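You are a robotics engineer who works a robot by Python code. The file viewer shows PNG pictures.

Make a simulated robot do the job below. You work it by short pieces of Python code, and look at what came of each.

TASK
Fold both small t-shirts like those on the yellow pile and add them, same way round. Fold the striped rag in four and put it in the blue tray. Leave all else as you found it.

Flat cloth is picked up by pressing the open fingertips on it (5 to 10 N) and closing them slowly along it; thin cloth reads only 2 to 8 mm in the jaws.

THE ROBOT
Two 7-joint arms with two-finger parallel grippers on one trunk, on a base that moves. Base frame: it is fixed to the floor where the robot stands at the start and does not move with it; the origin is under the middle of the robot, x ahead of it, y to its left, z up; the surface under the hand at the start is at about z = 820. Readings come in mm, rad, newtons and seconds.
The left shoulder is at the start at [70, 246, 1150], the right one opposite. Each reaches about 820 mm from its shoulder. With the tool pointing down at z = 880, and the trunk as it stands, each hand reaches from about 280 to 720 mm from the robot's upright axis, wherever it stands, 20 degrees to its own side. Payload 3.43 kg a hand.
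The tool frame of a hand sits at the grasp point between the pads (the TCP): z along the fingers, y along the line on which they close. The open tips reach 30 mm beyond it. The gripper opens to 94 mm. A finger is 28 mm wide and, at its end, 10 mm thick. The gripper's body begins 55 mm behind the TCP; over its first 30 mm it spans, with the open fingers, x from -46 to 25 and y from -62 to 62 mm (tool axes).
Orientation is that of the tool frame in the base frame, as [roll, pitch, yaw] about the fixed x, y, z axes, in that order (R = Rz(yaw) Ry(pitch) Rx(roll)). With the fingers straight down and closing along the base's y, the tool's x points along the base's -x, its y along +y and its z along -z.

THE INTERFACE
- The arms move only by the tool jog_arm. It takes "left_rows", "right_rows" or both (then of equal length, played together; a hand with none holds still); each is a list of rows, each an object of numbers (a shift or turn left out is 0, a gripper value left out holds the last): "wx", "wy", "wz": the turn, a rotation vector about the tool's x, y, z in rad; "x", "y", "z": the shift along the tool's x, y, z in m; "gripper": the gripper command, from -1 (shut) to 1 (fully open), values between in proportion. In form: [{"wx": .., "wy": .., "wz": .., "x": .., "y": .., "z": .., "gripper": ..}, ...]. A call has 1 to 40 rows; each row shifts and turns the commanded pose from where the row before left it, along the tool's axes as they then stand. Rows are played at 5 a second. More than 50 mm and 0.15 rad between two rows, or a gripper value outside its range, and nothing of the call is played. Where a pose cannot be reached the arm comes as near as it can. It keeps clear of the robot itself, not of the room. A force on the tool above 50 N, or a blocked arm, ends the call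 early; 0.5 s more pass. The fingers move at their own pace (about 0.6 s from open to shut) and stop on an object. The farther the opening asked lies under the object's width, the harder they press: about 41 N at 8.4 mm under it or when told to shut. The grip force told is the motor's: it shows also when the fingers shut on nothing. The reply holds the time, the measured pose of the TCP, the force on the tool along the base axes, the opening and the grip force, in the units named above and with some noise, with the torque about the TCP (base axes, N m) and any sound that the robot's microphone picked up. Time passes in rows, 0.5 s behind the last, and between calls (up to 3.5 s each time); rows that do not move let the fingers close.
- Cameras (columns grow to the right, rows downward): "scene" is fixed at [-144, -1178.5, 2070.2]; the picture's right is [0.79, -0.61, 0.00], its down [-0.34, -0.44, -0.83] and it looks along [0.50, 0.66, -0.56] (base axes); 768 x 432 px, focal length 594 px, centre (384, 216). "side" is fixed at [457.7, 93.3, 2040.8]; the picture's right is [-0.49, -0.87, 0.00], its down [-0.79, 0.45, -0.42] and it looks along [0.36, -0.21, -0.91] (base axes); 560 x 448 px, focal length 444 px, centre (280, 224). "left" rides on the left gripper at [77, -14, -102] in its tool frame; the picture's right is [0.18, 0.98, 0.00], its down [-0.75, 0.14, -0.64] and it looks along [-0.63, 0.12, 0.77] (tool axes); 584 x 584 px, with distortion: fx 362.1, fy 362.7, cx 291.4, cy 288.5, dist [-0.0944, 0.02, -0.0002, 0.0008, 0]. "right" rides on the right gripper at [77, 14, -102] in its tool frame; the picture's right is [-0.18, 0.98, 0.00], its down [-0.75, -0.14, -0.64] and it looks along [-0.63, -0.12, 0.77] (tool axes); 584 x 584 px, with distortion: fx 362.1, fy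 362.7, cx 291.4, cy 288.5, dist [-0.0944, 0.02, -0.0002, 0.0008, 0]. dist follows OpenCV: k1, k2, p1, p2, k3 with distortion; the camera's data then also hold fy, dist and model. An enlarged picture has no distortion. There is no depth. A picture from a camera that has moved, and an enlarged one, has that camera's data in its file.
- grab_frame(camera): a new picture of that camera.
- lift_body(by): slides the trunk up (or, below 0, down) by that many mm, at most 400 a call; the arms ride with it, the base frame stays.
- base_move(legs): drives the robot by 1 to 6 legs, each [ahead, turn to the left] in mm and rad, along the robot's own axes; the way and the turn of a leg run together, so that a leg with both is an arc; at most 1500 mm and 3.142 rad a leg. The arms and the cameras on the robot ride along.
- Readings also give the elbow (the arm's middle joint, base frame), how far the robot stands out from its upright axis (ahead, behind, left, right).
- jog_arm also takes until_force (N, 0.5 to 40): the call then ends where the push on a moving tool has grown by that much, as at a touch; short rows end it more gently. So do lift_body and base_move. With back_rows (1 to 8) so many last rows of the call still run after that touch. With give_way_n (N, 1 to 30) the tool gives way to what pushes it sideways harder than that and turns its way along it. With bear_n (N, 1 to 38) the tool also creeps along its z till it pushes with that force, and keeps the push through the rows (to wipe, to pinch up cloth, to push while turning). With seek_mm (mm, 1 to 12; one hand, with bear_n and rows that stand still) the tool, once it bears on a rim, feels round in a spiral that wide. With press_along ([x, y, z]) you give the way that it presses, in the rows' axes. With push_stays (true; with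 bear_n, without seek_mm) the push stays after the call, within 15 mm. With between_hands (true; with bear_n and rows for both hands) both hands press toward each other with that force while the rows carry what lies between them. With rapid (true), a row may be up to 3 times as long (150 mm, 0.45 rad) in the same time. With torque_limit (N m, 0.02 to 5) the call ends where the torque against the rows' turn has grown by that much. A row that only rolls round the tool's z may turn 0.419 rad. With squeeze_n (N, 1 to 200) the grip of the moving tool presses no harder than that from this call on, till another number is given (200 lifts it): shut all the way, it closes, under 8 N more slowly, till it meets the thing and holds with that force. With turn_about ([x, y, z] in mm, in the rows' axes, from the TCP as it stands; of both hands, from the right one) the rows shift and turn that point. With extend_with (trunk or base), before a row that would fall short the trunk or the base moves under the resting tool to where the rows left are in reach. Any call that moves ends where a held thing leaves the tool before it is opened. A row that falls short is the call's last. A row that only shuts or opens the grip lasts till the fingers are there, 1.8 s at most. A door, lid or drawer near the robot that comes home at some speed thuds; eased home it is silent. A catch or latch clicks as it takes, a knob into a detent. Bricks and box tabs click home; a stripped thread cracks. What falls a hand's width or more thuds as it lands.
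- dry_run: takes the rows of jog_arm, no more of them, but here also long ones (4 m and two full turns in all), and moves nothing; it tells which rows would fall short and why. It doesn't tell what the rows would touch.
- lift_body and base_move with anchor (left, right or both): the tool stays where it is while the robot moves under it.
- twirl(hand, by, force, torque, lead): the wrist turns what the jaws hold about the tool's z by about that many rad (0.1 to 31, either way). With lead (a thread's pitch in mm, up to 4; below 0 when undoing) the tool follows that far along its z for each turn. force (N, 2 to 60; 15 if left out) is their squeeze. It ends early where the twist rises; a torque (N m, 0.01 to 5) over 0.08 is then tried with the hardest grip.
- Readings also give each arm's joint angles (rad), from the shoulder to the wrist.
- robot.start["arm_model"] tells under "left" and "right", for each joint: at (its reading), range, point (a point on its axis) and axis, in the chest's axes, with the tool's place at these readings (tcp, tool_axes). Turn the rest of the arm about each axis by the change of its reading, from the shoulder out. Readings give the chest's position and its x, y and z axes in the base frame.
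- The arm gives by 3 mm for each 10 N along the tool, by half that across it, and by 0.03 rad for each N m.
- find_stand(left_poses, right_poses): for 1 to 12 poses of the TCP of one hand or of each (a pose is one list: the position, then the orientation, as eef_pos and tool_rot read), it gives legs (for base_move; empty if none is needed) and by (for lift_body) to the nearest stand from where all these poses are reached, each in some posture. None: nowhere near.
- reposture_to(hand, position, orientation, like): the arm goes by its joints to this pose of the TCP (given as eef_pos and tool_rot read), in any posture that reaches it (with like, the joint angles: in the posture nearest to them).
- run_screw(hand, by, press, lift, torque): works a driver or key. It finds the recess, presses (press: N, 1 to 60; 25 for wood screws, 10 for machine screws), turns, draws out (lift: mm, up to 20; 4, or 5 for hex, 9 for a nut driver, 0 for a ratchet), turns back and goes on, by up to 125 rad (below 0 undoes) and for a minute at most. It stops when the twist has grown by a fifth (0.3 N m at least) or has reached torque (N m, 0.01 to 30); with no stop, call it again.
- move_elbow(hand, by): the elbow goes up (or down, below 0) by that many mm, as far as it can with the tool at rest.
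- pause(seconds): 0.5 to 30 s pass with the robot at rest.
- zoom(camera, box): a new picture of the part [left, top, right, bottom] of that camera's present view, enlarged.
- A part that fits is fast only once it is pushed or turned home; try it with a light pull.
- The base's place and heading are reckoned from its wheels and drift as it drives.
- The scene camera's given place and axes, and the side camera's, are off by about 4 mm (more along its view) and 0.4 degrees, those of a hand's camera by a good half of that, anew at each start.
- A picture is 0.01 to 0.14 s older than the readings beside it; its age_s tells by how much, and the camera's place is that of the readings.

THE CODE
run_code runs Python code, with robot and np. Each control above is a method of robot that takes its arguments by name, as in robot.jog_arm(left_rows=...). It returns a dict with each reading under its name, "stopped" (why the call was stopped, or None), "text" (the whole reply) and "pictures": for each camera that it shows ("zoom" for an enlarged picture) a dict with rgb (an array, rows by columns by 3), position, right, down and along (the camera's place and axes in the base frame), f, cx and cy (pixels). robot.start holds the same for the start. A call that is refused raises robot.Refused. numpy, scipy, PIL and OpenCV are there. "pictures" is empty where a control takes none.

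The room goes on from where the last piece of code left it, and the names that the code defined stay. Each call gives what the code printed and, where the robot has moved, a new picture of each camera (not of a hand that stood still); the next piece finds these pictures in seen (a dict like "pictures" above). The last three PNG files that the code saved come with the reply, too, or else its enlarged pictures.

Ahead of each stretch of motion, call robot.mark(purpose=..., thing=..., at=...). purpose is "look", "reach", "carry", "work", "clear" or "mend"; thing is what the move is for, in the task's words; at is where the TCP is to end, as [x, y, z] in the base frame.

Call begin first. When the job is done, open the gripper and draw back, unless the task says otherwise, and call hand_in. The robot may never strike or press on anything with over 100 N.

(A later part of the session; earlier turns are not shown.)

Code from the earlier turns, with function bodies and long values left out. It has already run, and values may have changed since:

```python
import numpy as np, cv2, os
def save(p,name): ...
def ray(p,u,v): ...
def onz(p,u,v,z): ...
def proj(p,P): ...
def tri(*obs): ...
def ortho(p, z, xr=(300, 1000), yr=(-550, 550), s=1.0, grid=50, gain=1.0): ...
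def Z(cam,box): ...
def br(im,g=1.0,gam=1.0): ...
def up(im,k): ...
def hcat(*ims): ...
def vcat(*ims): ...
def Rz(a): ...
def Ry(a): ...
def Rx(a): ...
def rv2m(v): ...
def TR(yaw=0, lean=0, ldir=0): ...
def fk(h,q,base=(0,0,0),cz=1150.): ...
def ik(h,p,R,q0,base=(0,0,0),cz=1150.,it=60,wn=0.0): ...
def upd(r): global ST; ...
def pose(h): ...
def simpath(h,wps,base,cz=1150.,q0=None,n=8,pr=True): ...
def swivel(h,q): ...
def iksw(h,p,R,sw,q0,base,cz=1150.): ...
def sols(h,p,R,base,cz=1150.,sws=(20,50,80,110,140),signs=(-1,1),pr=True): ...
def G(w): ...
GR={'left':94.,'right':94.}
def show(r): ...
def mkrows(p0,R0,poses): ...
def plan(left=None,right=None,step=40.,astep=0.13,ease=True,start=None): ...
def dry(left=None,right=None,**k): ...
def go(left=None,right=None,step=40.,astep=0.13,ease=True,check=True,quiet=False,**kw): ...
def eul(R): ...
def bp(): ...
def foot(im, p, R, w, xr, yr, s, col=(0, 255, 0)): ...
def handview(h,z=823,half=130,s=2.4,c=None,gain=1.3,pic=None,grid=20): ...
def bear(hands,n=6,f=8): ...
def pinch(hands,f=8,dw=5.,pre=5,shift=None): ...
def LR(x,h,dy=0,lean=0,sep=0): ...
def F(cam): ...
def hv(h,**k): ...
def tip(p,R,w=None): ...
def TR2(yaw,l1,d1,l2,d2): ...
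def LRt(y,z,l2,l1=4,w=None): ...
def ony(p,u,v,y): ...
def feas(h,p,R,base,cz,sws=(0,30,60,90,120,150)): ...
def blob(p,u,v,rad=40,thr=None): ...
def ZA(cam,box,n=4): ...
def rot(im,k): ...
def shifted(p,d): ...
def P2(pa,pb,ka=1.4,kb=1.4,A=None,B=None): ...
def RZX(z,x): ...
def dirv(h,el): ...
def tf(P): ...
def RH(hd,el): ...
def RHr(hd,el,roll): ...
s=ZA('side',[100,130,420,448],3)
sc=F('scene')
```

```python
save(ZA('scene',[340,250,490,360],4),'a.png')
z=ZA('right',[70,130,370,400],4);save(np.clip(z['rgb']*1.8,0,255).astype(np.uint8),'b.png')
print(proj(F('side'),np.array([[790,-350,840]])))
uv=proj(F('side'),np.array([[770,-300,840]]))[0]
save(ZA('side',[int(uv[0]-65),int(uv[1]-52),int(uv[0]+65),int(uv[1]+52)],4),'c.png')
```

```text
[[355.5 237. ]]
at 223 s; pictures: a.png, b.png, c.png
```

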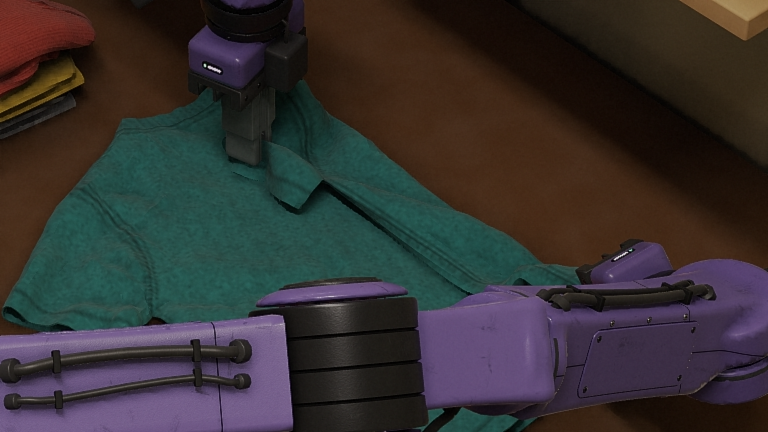

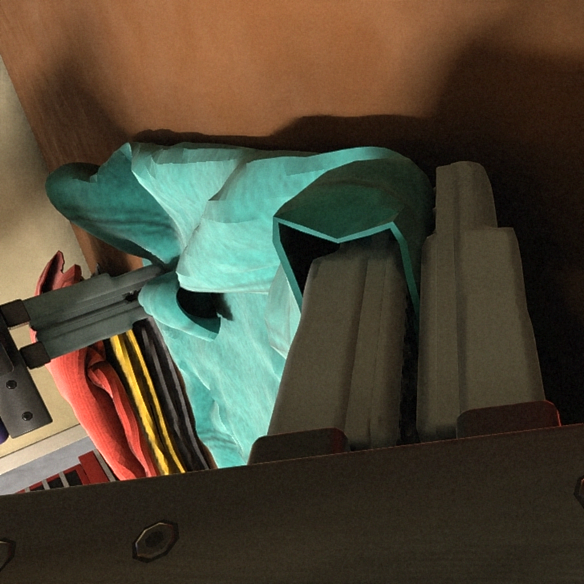

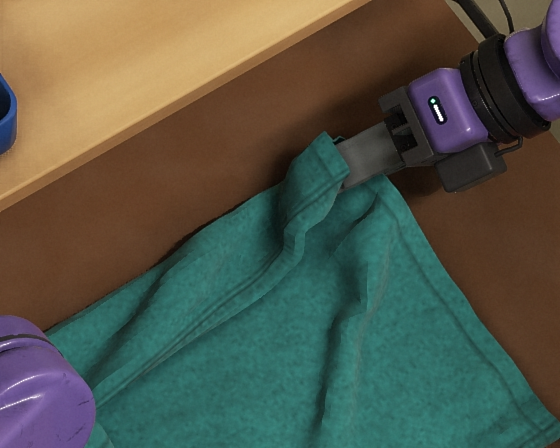

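```python
robot.mark(purpose='work',thing='teal t-shirt: lay the far flap down',at=[770,-430,890])
RL=TR(-70)
Lw=[((699,-48,863),RL,0),((696,-49,860),RL,0),((695,-49,859),RL,0),((695,-49,859),RL,0),((695,-49,859),RL,0)]
Rw=[tip((786,-339,838),RHr(74,-41,58),0),tip((782,-343,841),RHr(76,-42,45),0),tip((781,-346,842),RHr(76,-42,43),18),tip((778,-398,845),RHr(76,-44,40),20),tip((765,-420,868),RHr(76,-52,30),24)]
print(dry(left=Lw,right=Rw,step=18))
r=go(left=Lw,right=Rw,step=18,astep=0.1)
s=ZA('side',[100,130,420,448],3)
save(ortho(s,824,(420,900),(-480,300),1.3,50,1.2),'a.png')
```

```text
dry(12 rows): every row is in reach
True
dry(13 rows): every row is in reach
t=225.8 stop=None base=[165.4, -80.2, -0.21] cz=1133
 left p=[695.  -48.8 859.3] rpy=[-180.    0.  110.] F=[0.7, 0.5, 1.1] w=4.4 gf=7 q=[ 1.9   0.54  0.92  1.69 -0.96 -1.26  0.32] elb=[559.0, 220.0, 1201.0]
 right p=[ 760.4 -437.7  892.2] rpy=[-159.  -32.   40.] F=[0.3, -0.5, 0.0] w=23.4 gf=0 q=[ 1.75  0.48  0.71  0.83  0.23 -1.35  2.33] elb=[420.0, -505.0, 1159.0]
left joints allow a turn about the tool's z of: [3.491, -3.665]
right joints allow a turn about the tool's z of: [0.698, -5.76]
at 226 s; pictures: scene, right, left, side, a.png
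```

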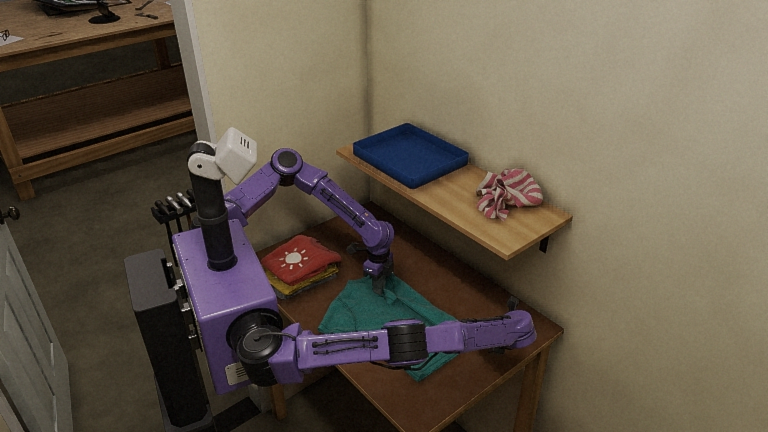

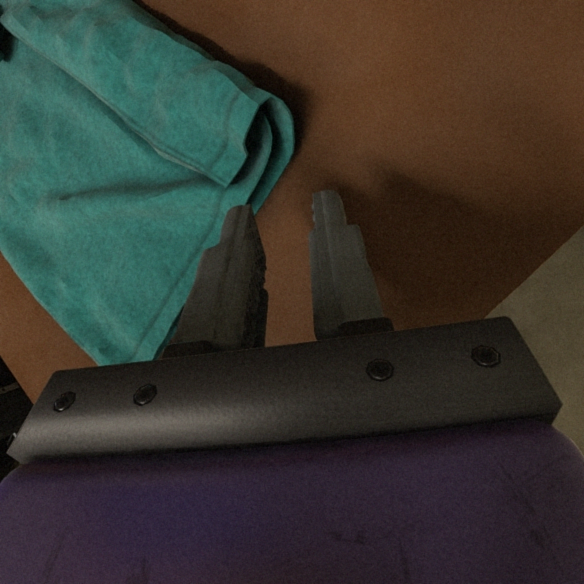

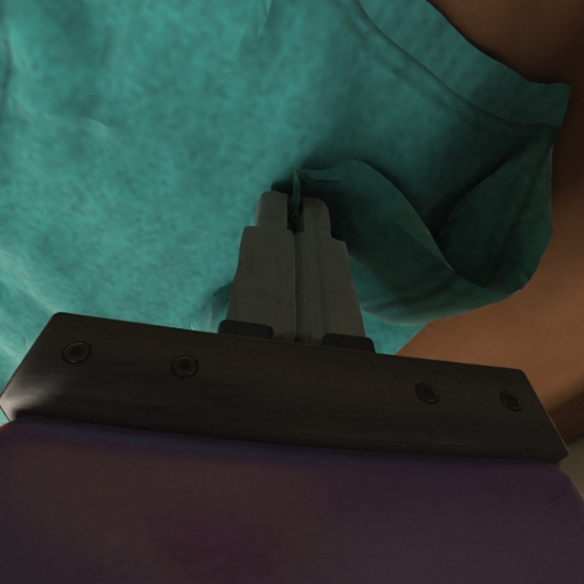

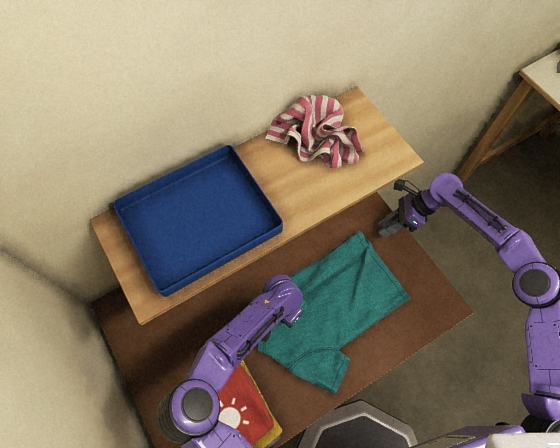

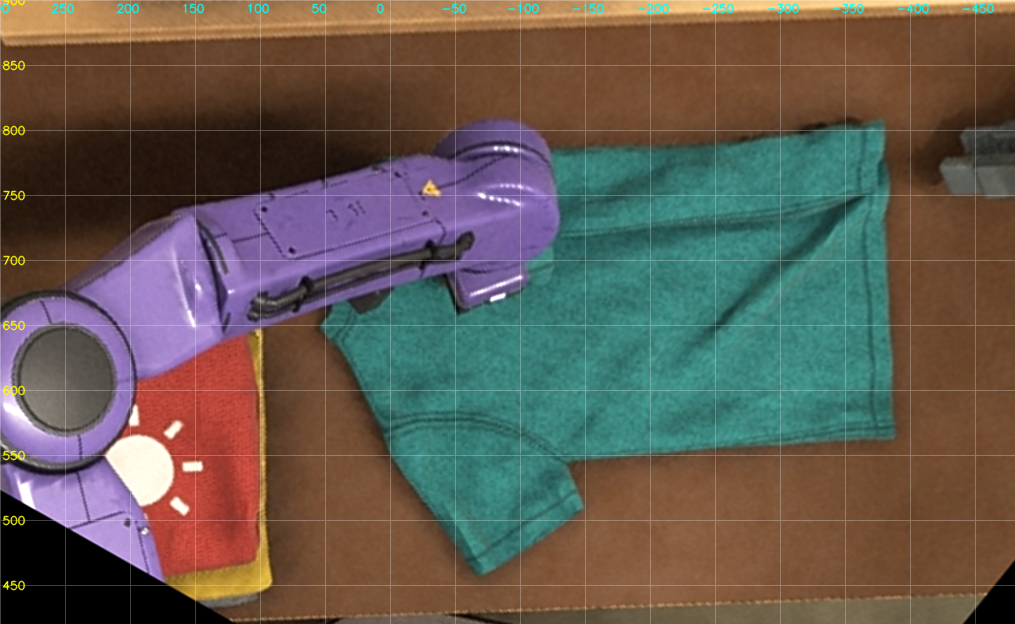

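```python
robot.mark(purpose='clear',thing='teal t-shirt: far sleeve',at=[660,-50,920])
rows=[{'z':0.0} for _ in range(3)]
last=4.4
for w in [14,22,30,38,46]:
    rows.append({'gripper':G(w),'y':-(w-last)/2000.});last=w
rows.append({'z':0.0})
r=upd(robot.jog_arm(left_rows=rows,bear_n=3));GR['left']=46.;show(r)
p,R=pose('left')
r=go(left=[(p+np.array([-2,0,18]),R,46),((640,-50,935),TR(-76),47)],step=25)
save(hv('left',z=826,gain=1.4),'a.png')
```

```text
t=227.8 stop=None base=[165.4, -80.2, -0.21] cz=1133
 left p=[675.7 -56.1 855.9] rpy=[-180.    0.  110.] F=[1.3, 0.9, 1.2] w=46.0 gf=0 q=[ 1.92  0.53  0.9   1.75 -0.99 -1.23  0.38] elb=[559.0, 217.0, 1206.0]
 right p=[ 760.6 -437.7  892.1] rpy=[-159.  -32.   40.] F=[0.4, -0.4, 0.3] w=23.4 gf=0 q=[ 1.75  0.47  0.71  0.83  0.23 -1.35  2.33] elb=[420.0, -505.0, 1159.0]
left joints allow a turn about the tool's z of: [3.491, -3.665]
dry(5 rows): every row is in reach
t=229.2 stop=None base=[165.4, -80.2, -0.21] cz=1134
 left p=[640.1 -49.8 934.4] rpy=[-180.   -0.  104.] F=[-0.3, 0.4, -1.0] w=45.8 gf=0 q=[ 2.11  0.62  0.94  1.93 -0.84 -1.38  0.38] elb=[535.0, 244.0, 1247.0]
 right p=[ 760.7 -437.9  892. ] rpy=[-159.  -32.   40.] F=[0.4, -0.9, 0.1] w=23.4 gf=0 q=[ 1.75  0.47  0.71  0.83  0.23 -1.35  2.33] elb=[421.0, -505.0, 1159.0]
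left joints allow a turn about the tool's z of: [3.665, -3.665]
at 229 s; pictures: scene, left, side, a.png
```

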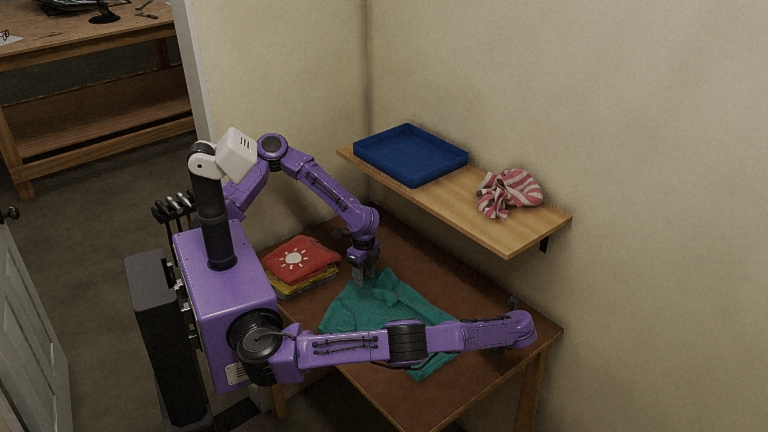

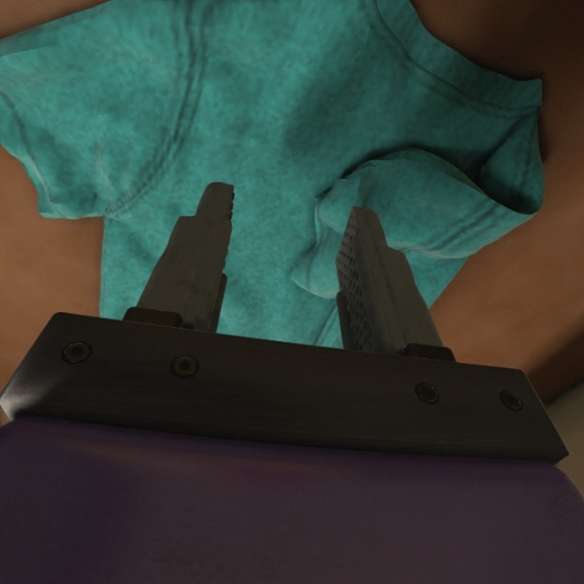

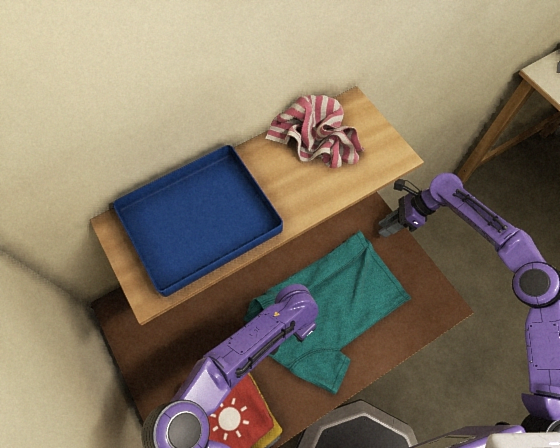

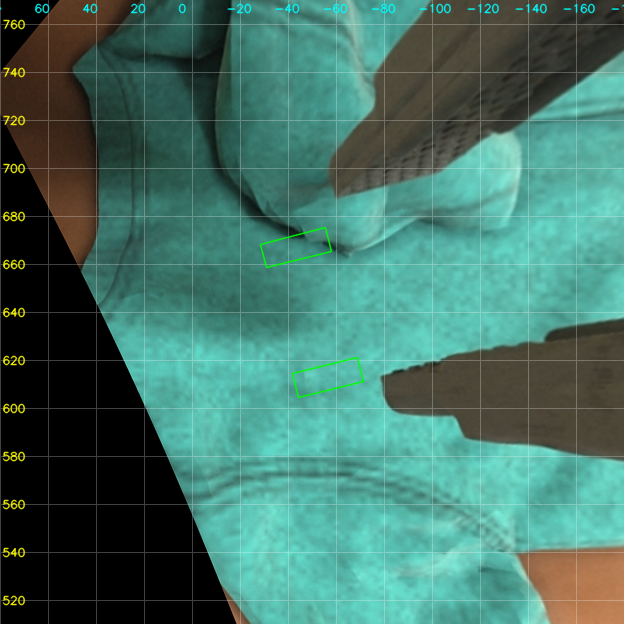

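```python
zl=ZA('left',[270,60,570,360],3);save(np.clip(zl['rgb']*1.4,0,255).astype(np.uint8),'a.png')
zs=ZA('scene',[335,255,455,345],5);save(np.clip(zs['rgb']*1.6,0,255).astype(np.uint8),'b.png')
s=ZA('side',[200,210,420,400],4)
save(ortho(s,824,(420,900),(-480,300),1.3,50,1.2),'c.png')
```

```text
at 229 s; pictures: a.png, b.png, c.png
```

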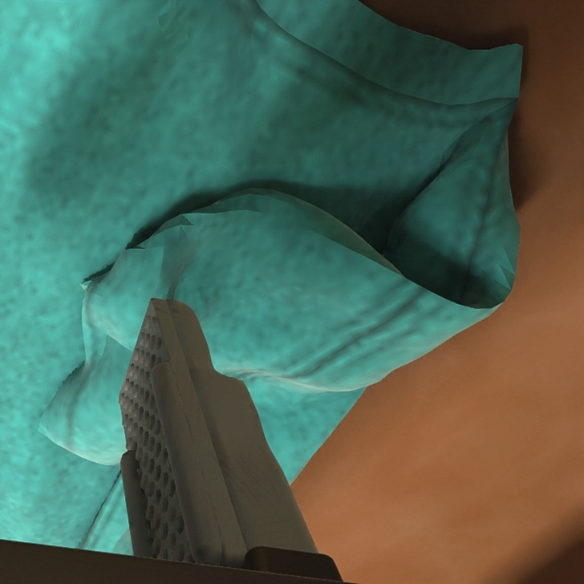

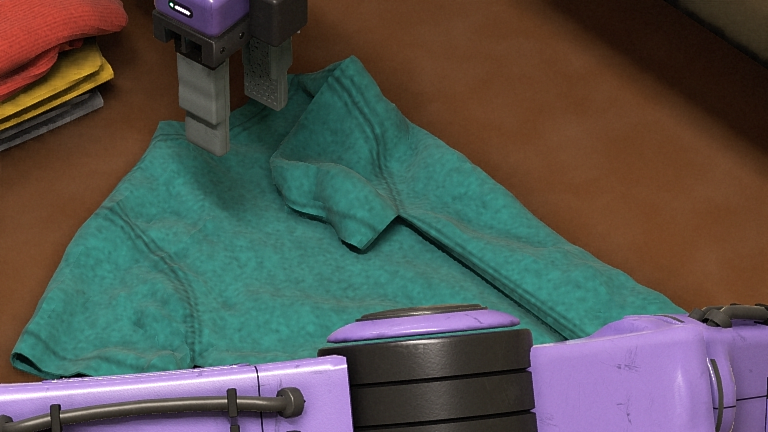

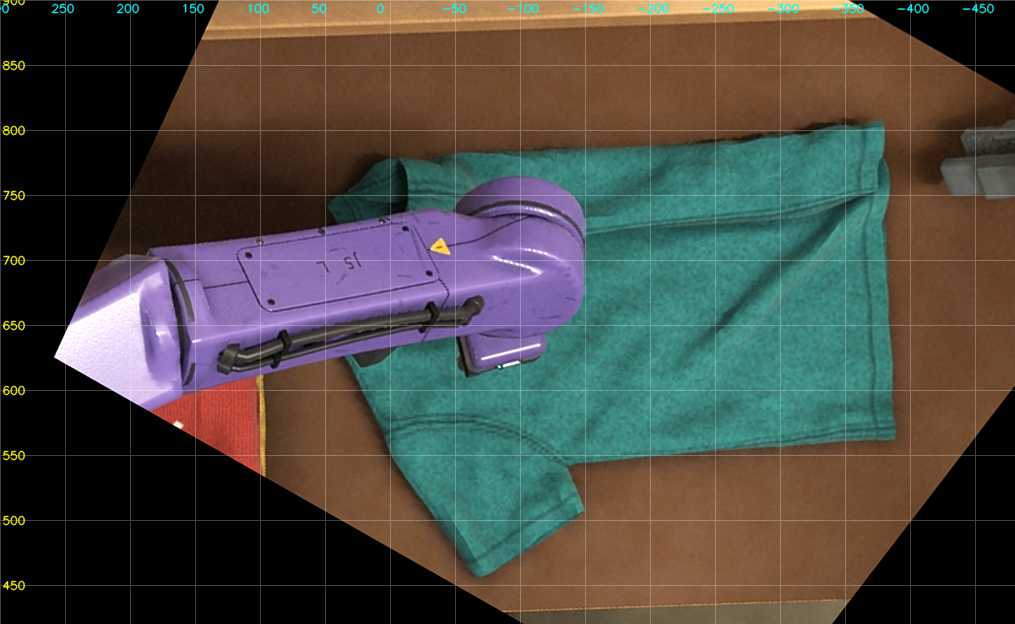

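```python
for nm,a,b in [('loop top',(488,307),(352,57)),('cuff low corner',(40,430),(362,250)),('cuff top',(85,286),(285,200)),('seam',(415,288),(335,78)),('collar far',(520,45),(290,76))]:
    print(nm,tri((zl,*a),(zs,*b)))
for uv in [(272,158),(400,215),(410,122),(160,122),(15,365)]: print(uv,onz(zs,*uv,826),onz(zs,*uv,850))
```

```text
loop top (array([773.2,  -7.1, 859.8]), [3.2, 3.2])
cuff low corner (array([ 681.4, -131.5,  828.6]), [5.0, 5.0])
cuff top (array([668.7, -65.9, 831.1]), [5.6, 5.6])
seam (array([753.3, -12.9, 854.8]), [4.1, 4.1])
collar far (array([760.8,  51.9, 808.5]), [6.9, 6.9])
(272, 158) [696.2 -22.9 826. ] [680.  -45.2 850. ]
(400, 215) [ 728.5 -117.7  826. ] [ 711.6 -138.2  850. ]
(410, 122) [791.3 -50.1 826. ] [773.3 -71.8 850. ]
(160, 122) [658.5  52.2 826. ] [643.   28.5 850. ]
(15, 365) [460.1 -80.  826. ] [ 448.5 -101.2  850. ]
at 229 s; pictures: none, as the robot has not moved
```

```python
robot.mark(purpose='work',thing='teal t-shirt: smooth the far sleeve',at=[600,-70,915])
Rs=TR(-78,18,10)
Lw=[tip((725,-32,895),TR(-78,12,10),10),tip((762,-26,872),Rs,0),tip((760,-28,838),Rs,0),tip((725,-38,834),Rs,0),tip((655,-58,833),Rs,0),tip((625,-64,850),TR(-80,12,10),10),((575,-70,925),TR(-84),40)]
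Rw=[((735,-430,915),TR(112,22,80),30),((700,-415,930),TR(104,12,80),36),((670,-400,935),TR(98,5,80),42),((640,-388,935),TR(94),46),((610,-378,932),TR(92),46),((596,-372,928),TR(92),46),((590,-370,925),TR(92),46)]
r=go(left=Lw,right=Rw,step=22,astep=0.12)
zl=F('left')
zs=ZA('scene',[335,255,455,345],5);save(np.clip(zs['rgb']*1.6,0,255).astype(np.uint8),'b.png')
s=ZA('side',[200,210,420,400],4)
save(ortho(s,824,(420,900),(-480,300),1.3,50,1.2),'c.png')
```

```text
dry(31 rows): right hand would fall short: row 11, 12, 13, 14, 15, 16, 17, 18 (row 11: joint 7 at its end (1 is at the shoulder); short by 2.0 mm and 0.105 rad; another posture of the arm reaches the last pose; with extend_with the robot looks for a place from which the rows are in reach)
Traceback (most recent call last):
  File "code81", line 5, in <module>
    r=go(left=Lw,right=Rw,step=22,astep=0.12)
  File "code7", line 58, in go
    if check and not dry(left,right,step=step,astep=astep,ease=ease): raise RuntimeError('not in reach')
                                                                      ^^^^^^^^^^^^^^^^^^^^^^^^^^^^^^^^^^
RuntimeError: not in reach
at 229 s; pictures: scene, side
```

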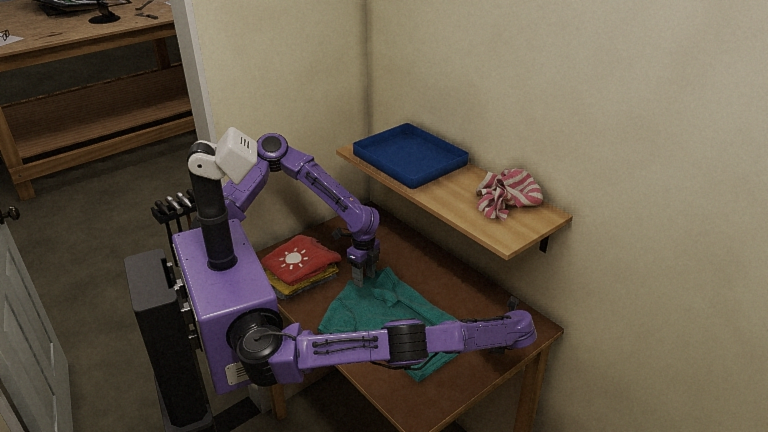

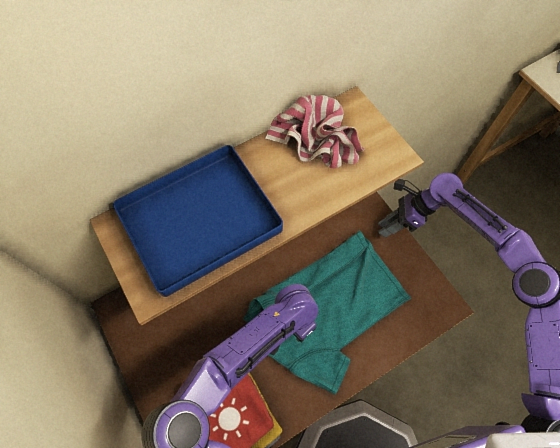

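```python
Rw=[((735,-430,915),TR(230,26,80),30),((700,-415,930),TR(241,16,80),36),((670,-400,935),TR(252,7,80),42),((640,-388,935),TR(262),46),((610,-378,932),TR(269),46),((596,-372,928),TR(272),46),((590,-370,925),TR(272),46)]
r=go(left=Lw,right=Rw,step=22,astep=0.12)
zl=F('left')
zs=ZA('scene',[335,255,455,345],5);save(np.clip(zs['rgb']*1.6,0,255).astype(np.uint8),'b.png')
s=ZA('side',[200,210,420,400],4)
save(ortho(s,824,(420,900),(-480,300),1.3,50,1.2),'c.png')
```

```text
dry(19 rows): every row is in reach
t=233.5 stop=None base=[165.4, -80.2, -0.21] cz=1133
 left p=[574.8 -70.6 924.7] rpy=[180.  -0.  96.] F=[0.5, 0.3, -1.1] w=39.7 gf=0 q=[ 2.13  0.57  0.96  2.11 -0.92 -1.32  0.45] elb=[536.0, 232.0, 1255.0]
 right p=[ 589.3 -370.   925.2] rpy=[-180.    0.   92.] F=[0.0, -0.1, 0.2] w=45.2 gf=0 q=[ 2.47  0.38  0.4   1.93 -0.52 -0.95  2.28] elb=[352.0, -470.1, 1330.0]
left joints allow a turn about the tool's z of: [4.189, -3.84]
right joints allow a turn about the tool's z of: [1.571, -5.934]
at 233 s; pictures: scene, right, left, side, b.png, c.png
```

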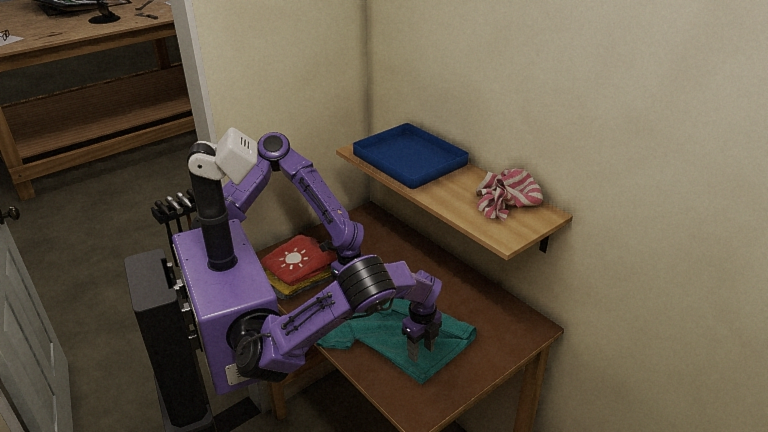

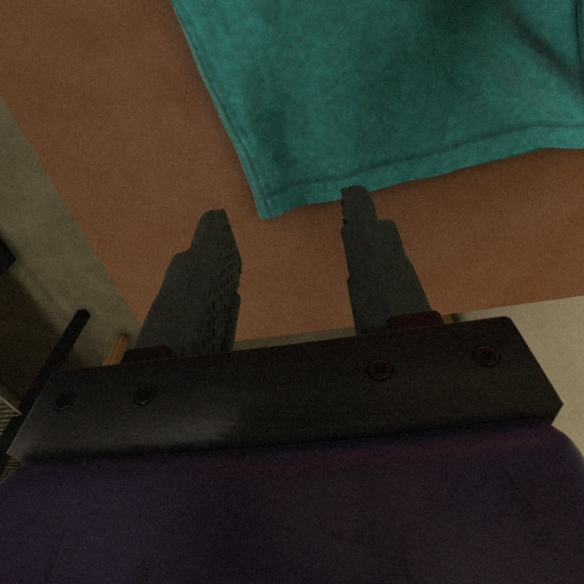

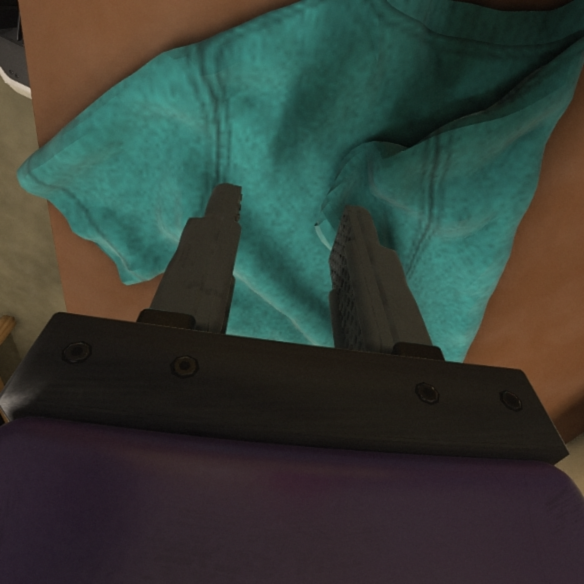

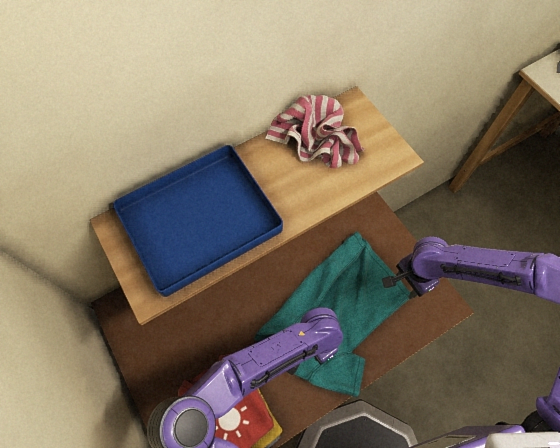

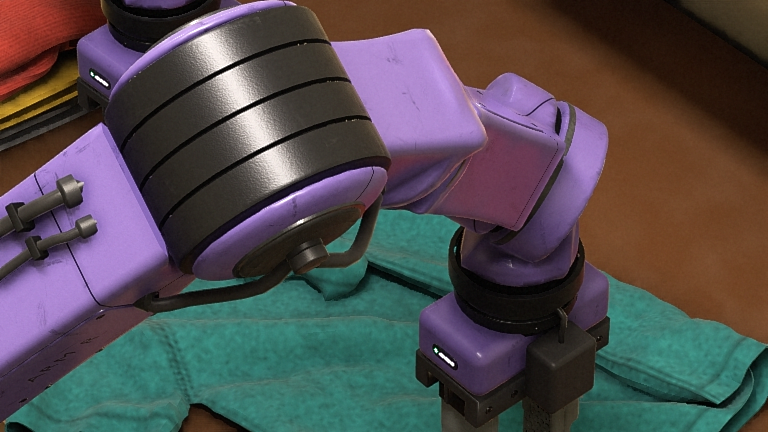

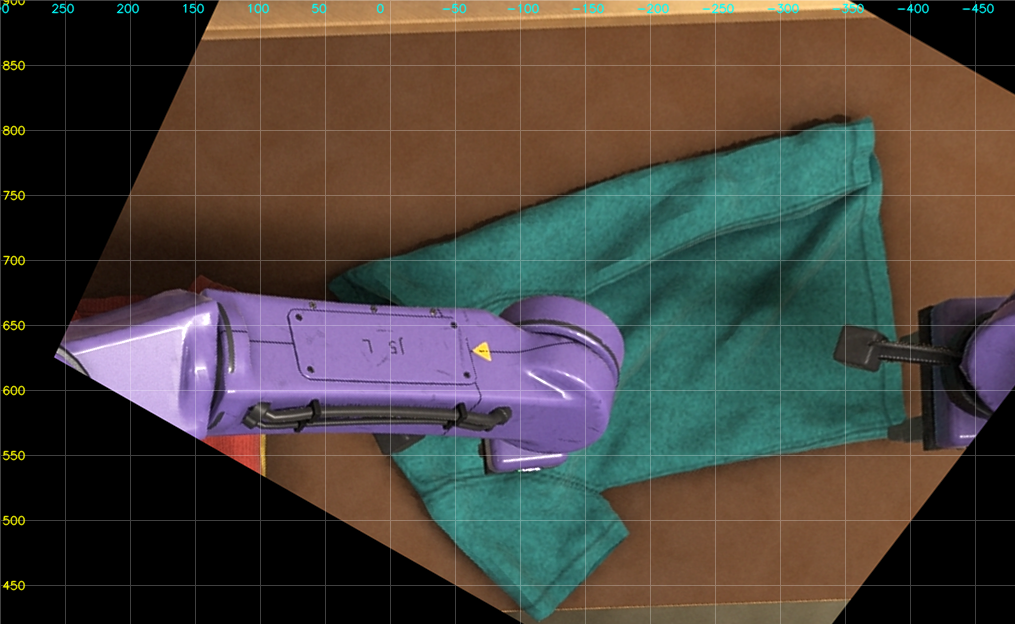

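```python
l=F('left');rr=F('right')
save(ortho(l,825,(400,800),(-300,120),2,20,1.4),'a.png')
save(ortho(rr,823,(480,860),(-480,-140),2,20,1.6),'b.png')
z=ZA('left',[270,0,584,314],3);save(np.clip(z['rgb']*1.5,0,255).astype(np.uint8),'c.png')
```

```text
at 233 s; pictures: a.png, b.png, c.png
```

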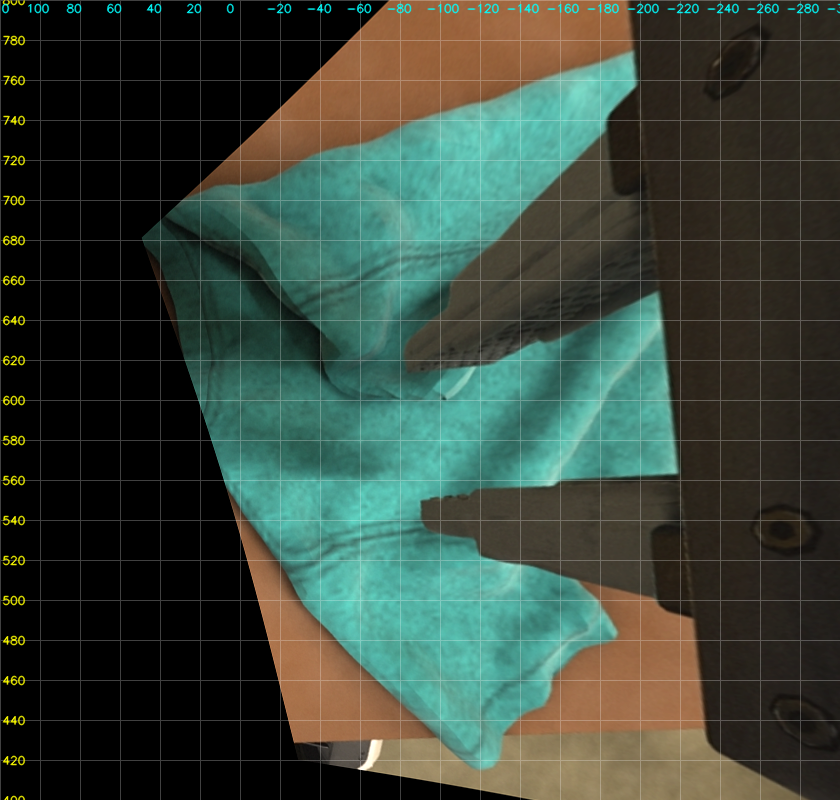

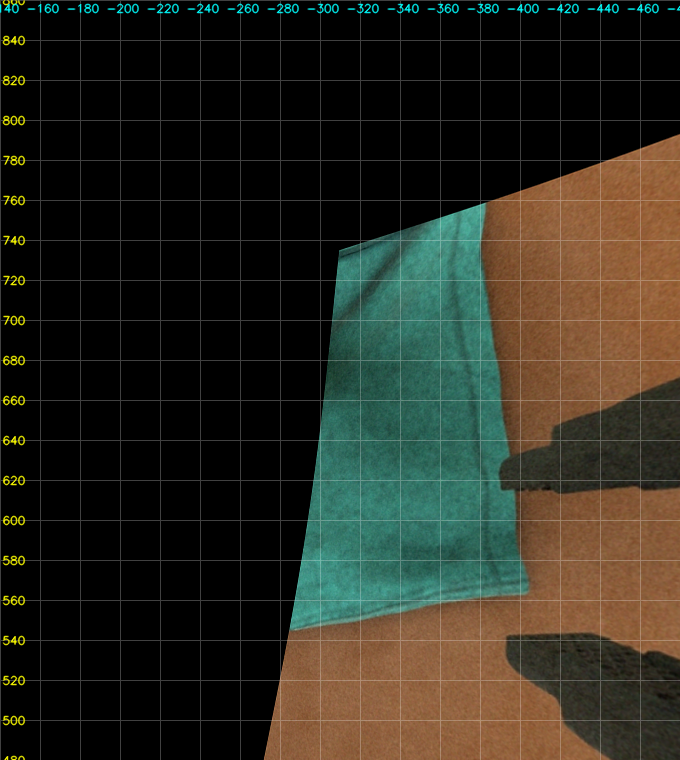

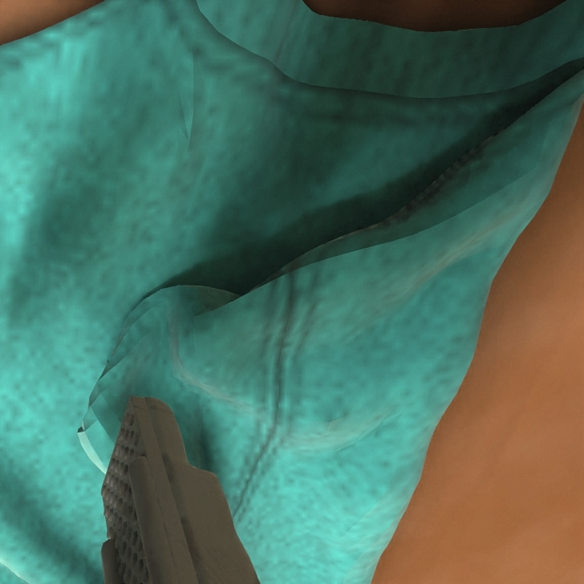

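```python
robot.mark(purpose='reach',thing='teal t-shirt: near sleeve and hem corner',at=[471,-117,853])
RL=TR(-79);RR=TR(281)
Lw=[((500,-104,905),TR(-80),46),((472,-116,878),RL,46),((471,-116.6,864),RL,46)]
Rw=[((592,-374,905),TR(278),46),((594,-377,878),RR,46),((594,-377.5,864),RR,46)]
r=go(left=Lw,right=Rw,step=30)
save(hcat(hv('left',z=823,gain=1.4),hv('right',z=823,gain=1.8)),'a.png')
```

```text
dry(6 rows): every row is in reach
t=235.2 stop=None base=[165.4, -80.2, -0.21] cz=1132
 left p=[ 470.7 -116.7  864.4] rpy=[-180.    0.  101.] F=[0.6, 0.8, 0.5] w=44.8 gf=0 q=[ 2.05  0.27  0.96  2.23 -1.15 -1.1   0.9 ] elb=[553.0, 144.0, 1249.0]
 right p=[ 593.8 -376.9  863.6] rpy=[-180.   -0.  101.] F=[0.1, -0.2, 0.0] w=45.2 gf=0 q=[ 2.3   0.38  0.39  1.87 -0.66 -0.84  2.14] elb=[382.0, -476.0, 1294.0]
left joints allow a turn about the tool's z of: [4.189, -2.967]
right joints allow a turn about the tool's z of: [1.92, -5.585]
at 235 s; pictures: scene, right, left, side, a.png
```

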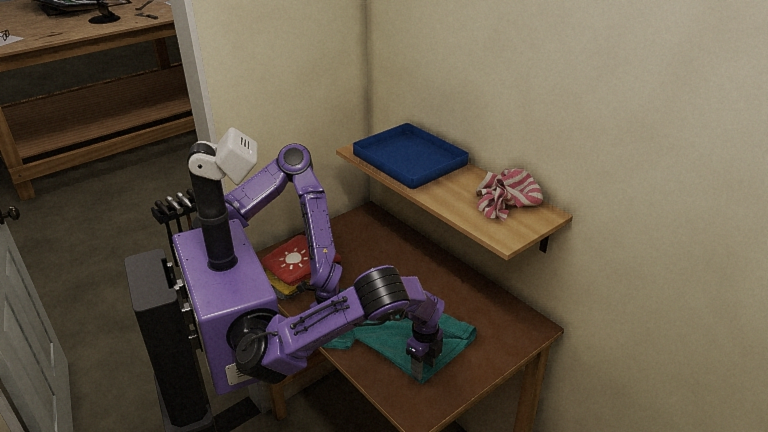

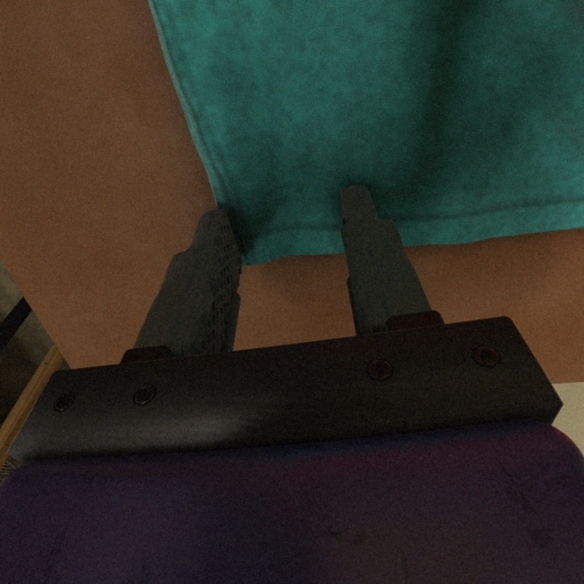

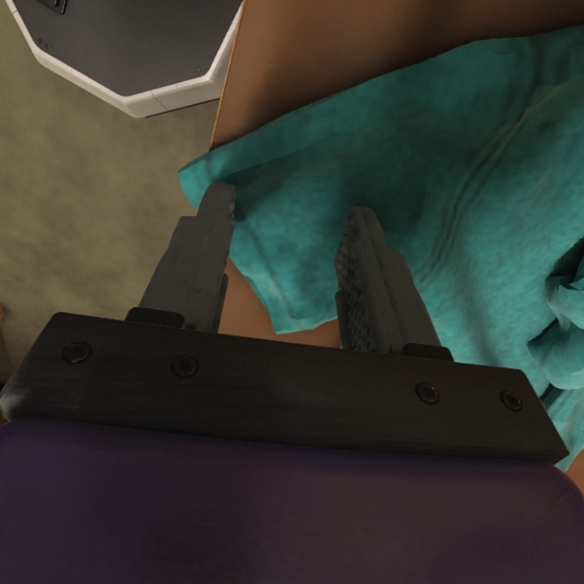

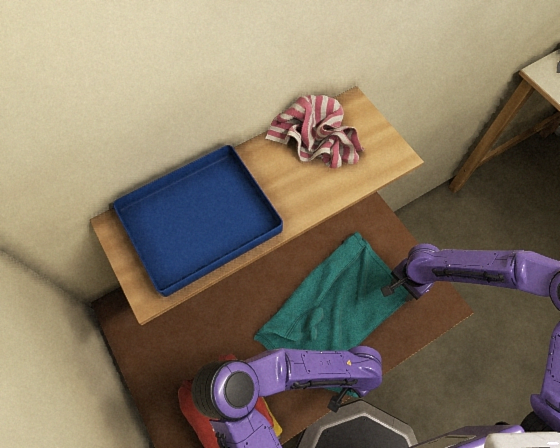

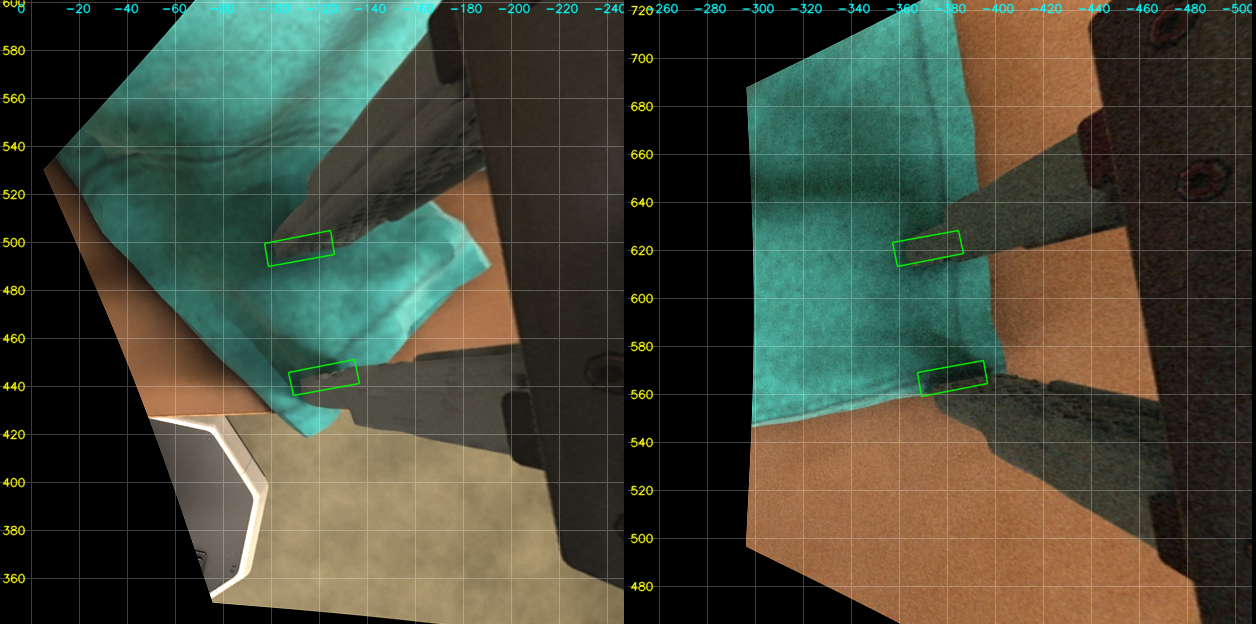

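```python
s=ZA('side',[235,225,415,369],5)
save(ortho(s,826,(460,860),(-440,100),2,20,1.3),'a.png')
s2=ZA('side',[245,290,335,362],6);save(np.clip(s2['rgb']*1.5,0,255).astype(np.uint8),'b.png')
z=ZA('left',[424,220,584,480],3);save(np.clip(z['rgb']*1.4,0,255).astype(np.uint8),'c.png')
```

```text
at 235 s; pictures: a.png, b.png, c.png
```

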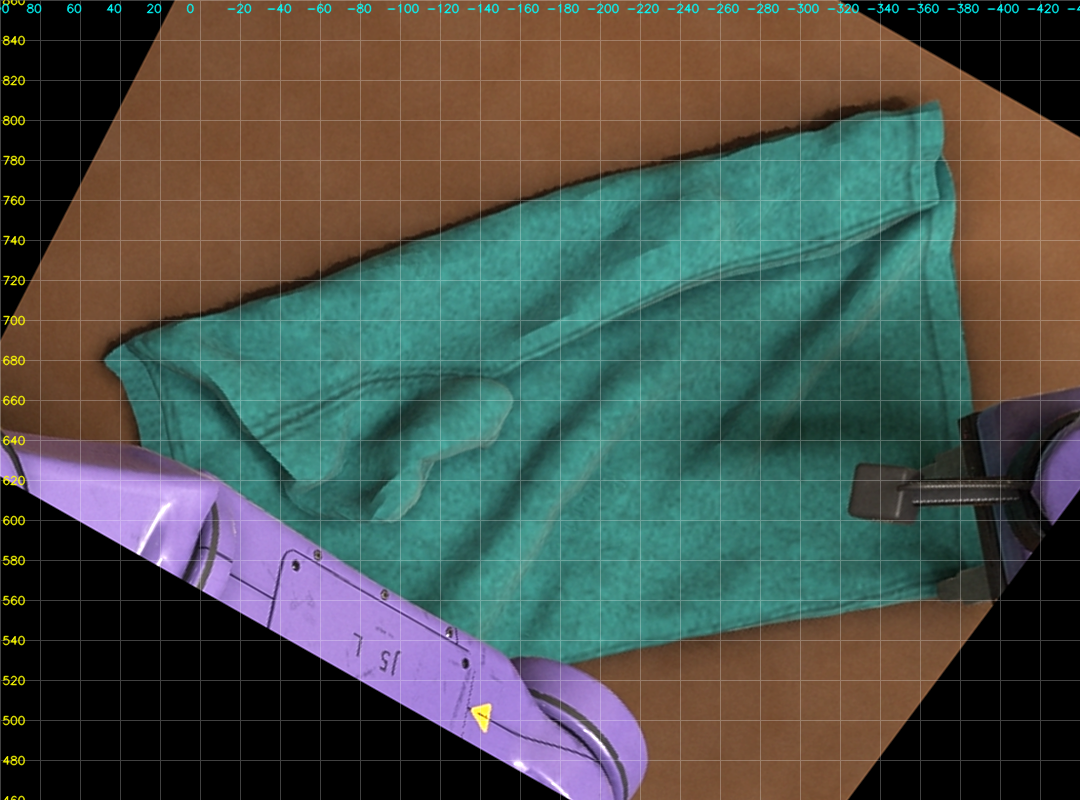

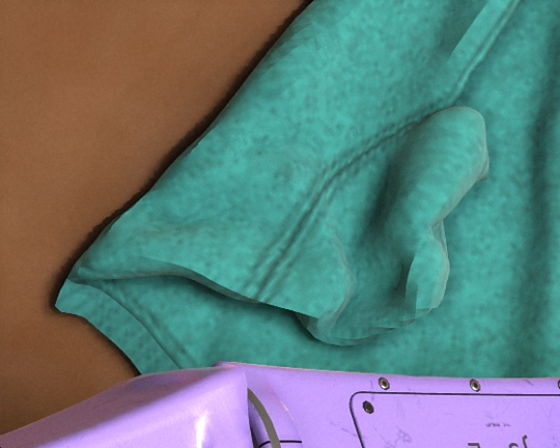

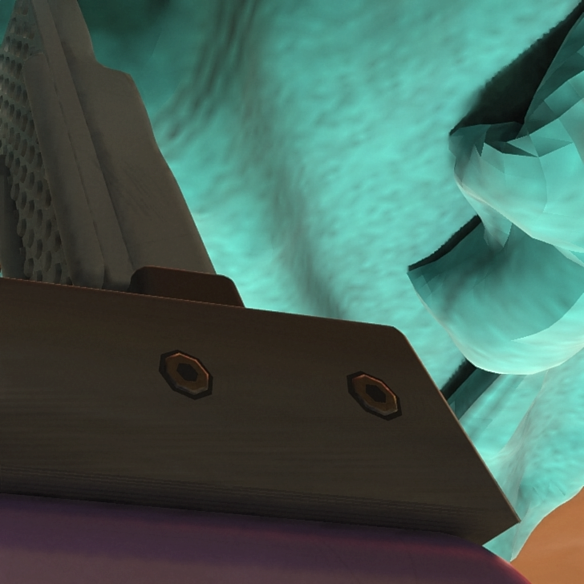

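```python
robot.mark(purpose='reach',thing='teal t-shirt: pinch near sleeve and hem corner',at=[471,-117,852])
r=go(left=[((471,-116.6,858),RL,46)],right=[((594.3,-377.5,858),RR,46)],quiet=True)
r=pinch(['left','right'],pre=5,dw=5,f=8)
s=ZA('side',[235,225,415,369],4)
save(ortho(s,826,(460,860),(-440,100),2,20,1.3),'a.png')
```

```text
dry(1 rows): every row is in reach
t=244.9 stop=None base=[165.4, -80.2, -0.21] cz=1132
 left p=[ 470.7 -116.7  852.4] rpy=[-180.    0.  101.] F=[-0.1, -0.1, 7.6] w=4.4 gf=5 q=[ 2.03  0.26  0.94  2.22 -1.18 -1.06  0.9 ] elb=[555.0, 139.0, 1244.0]
 right p=[ 594.6 -377.5  852.1] rpy=[179.   0. 101.] F=[-0.7, -0.9, 8.1] w=4.9 gf=5 q=[ 2.27  0.36  0.37  1.86 -0.69 -0.78  2.12] elb=[388.0, -473.0, 1289.0]
left joints allow a turn about the tool's z of: [4.014, -2.793]
right joints allow a turn about the tool's z of: [1.92, -5.585]
at 245 s; pictures: scene, right, left, side, a.png
```

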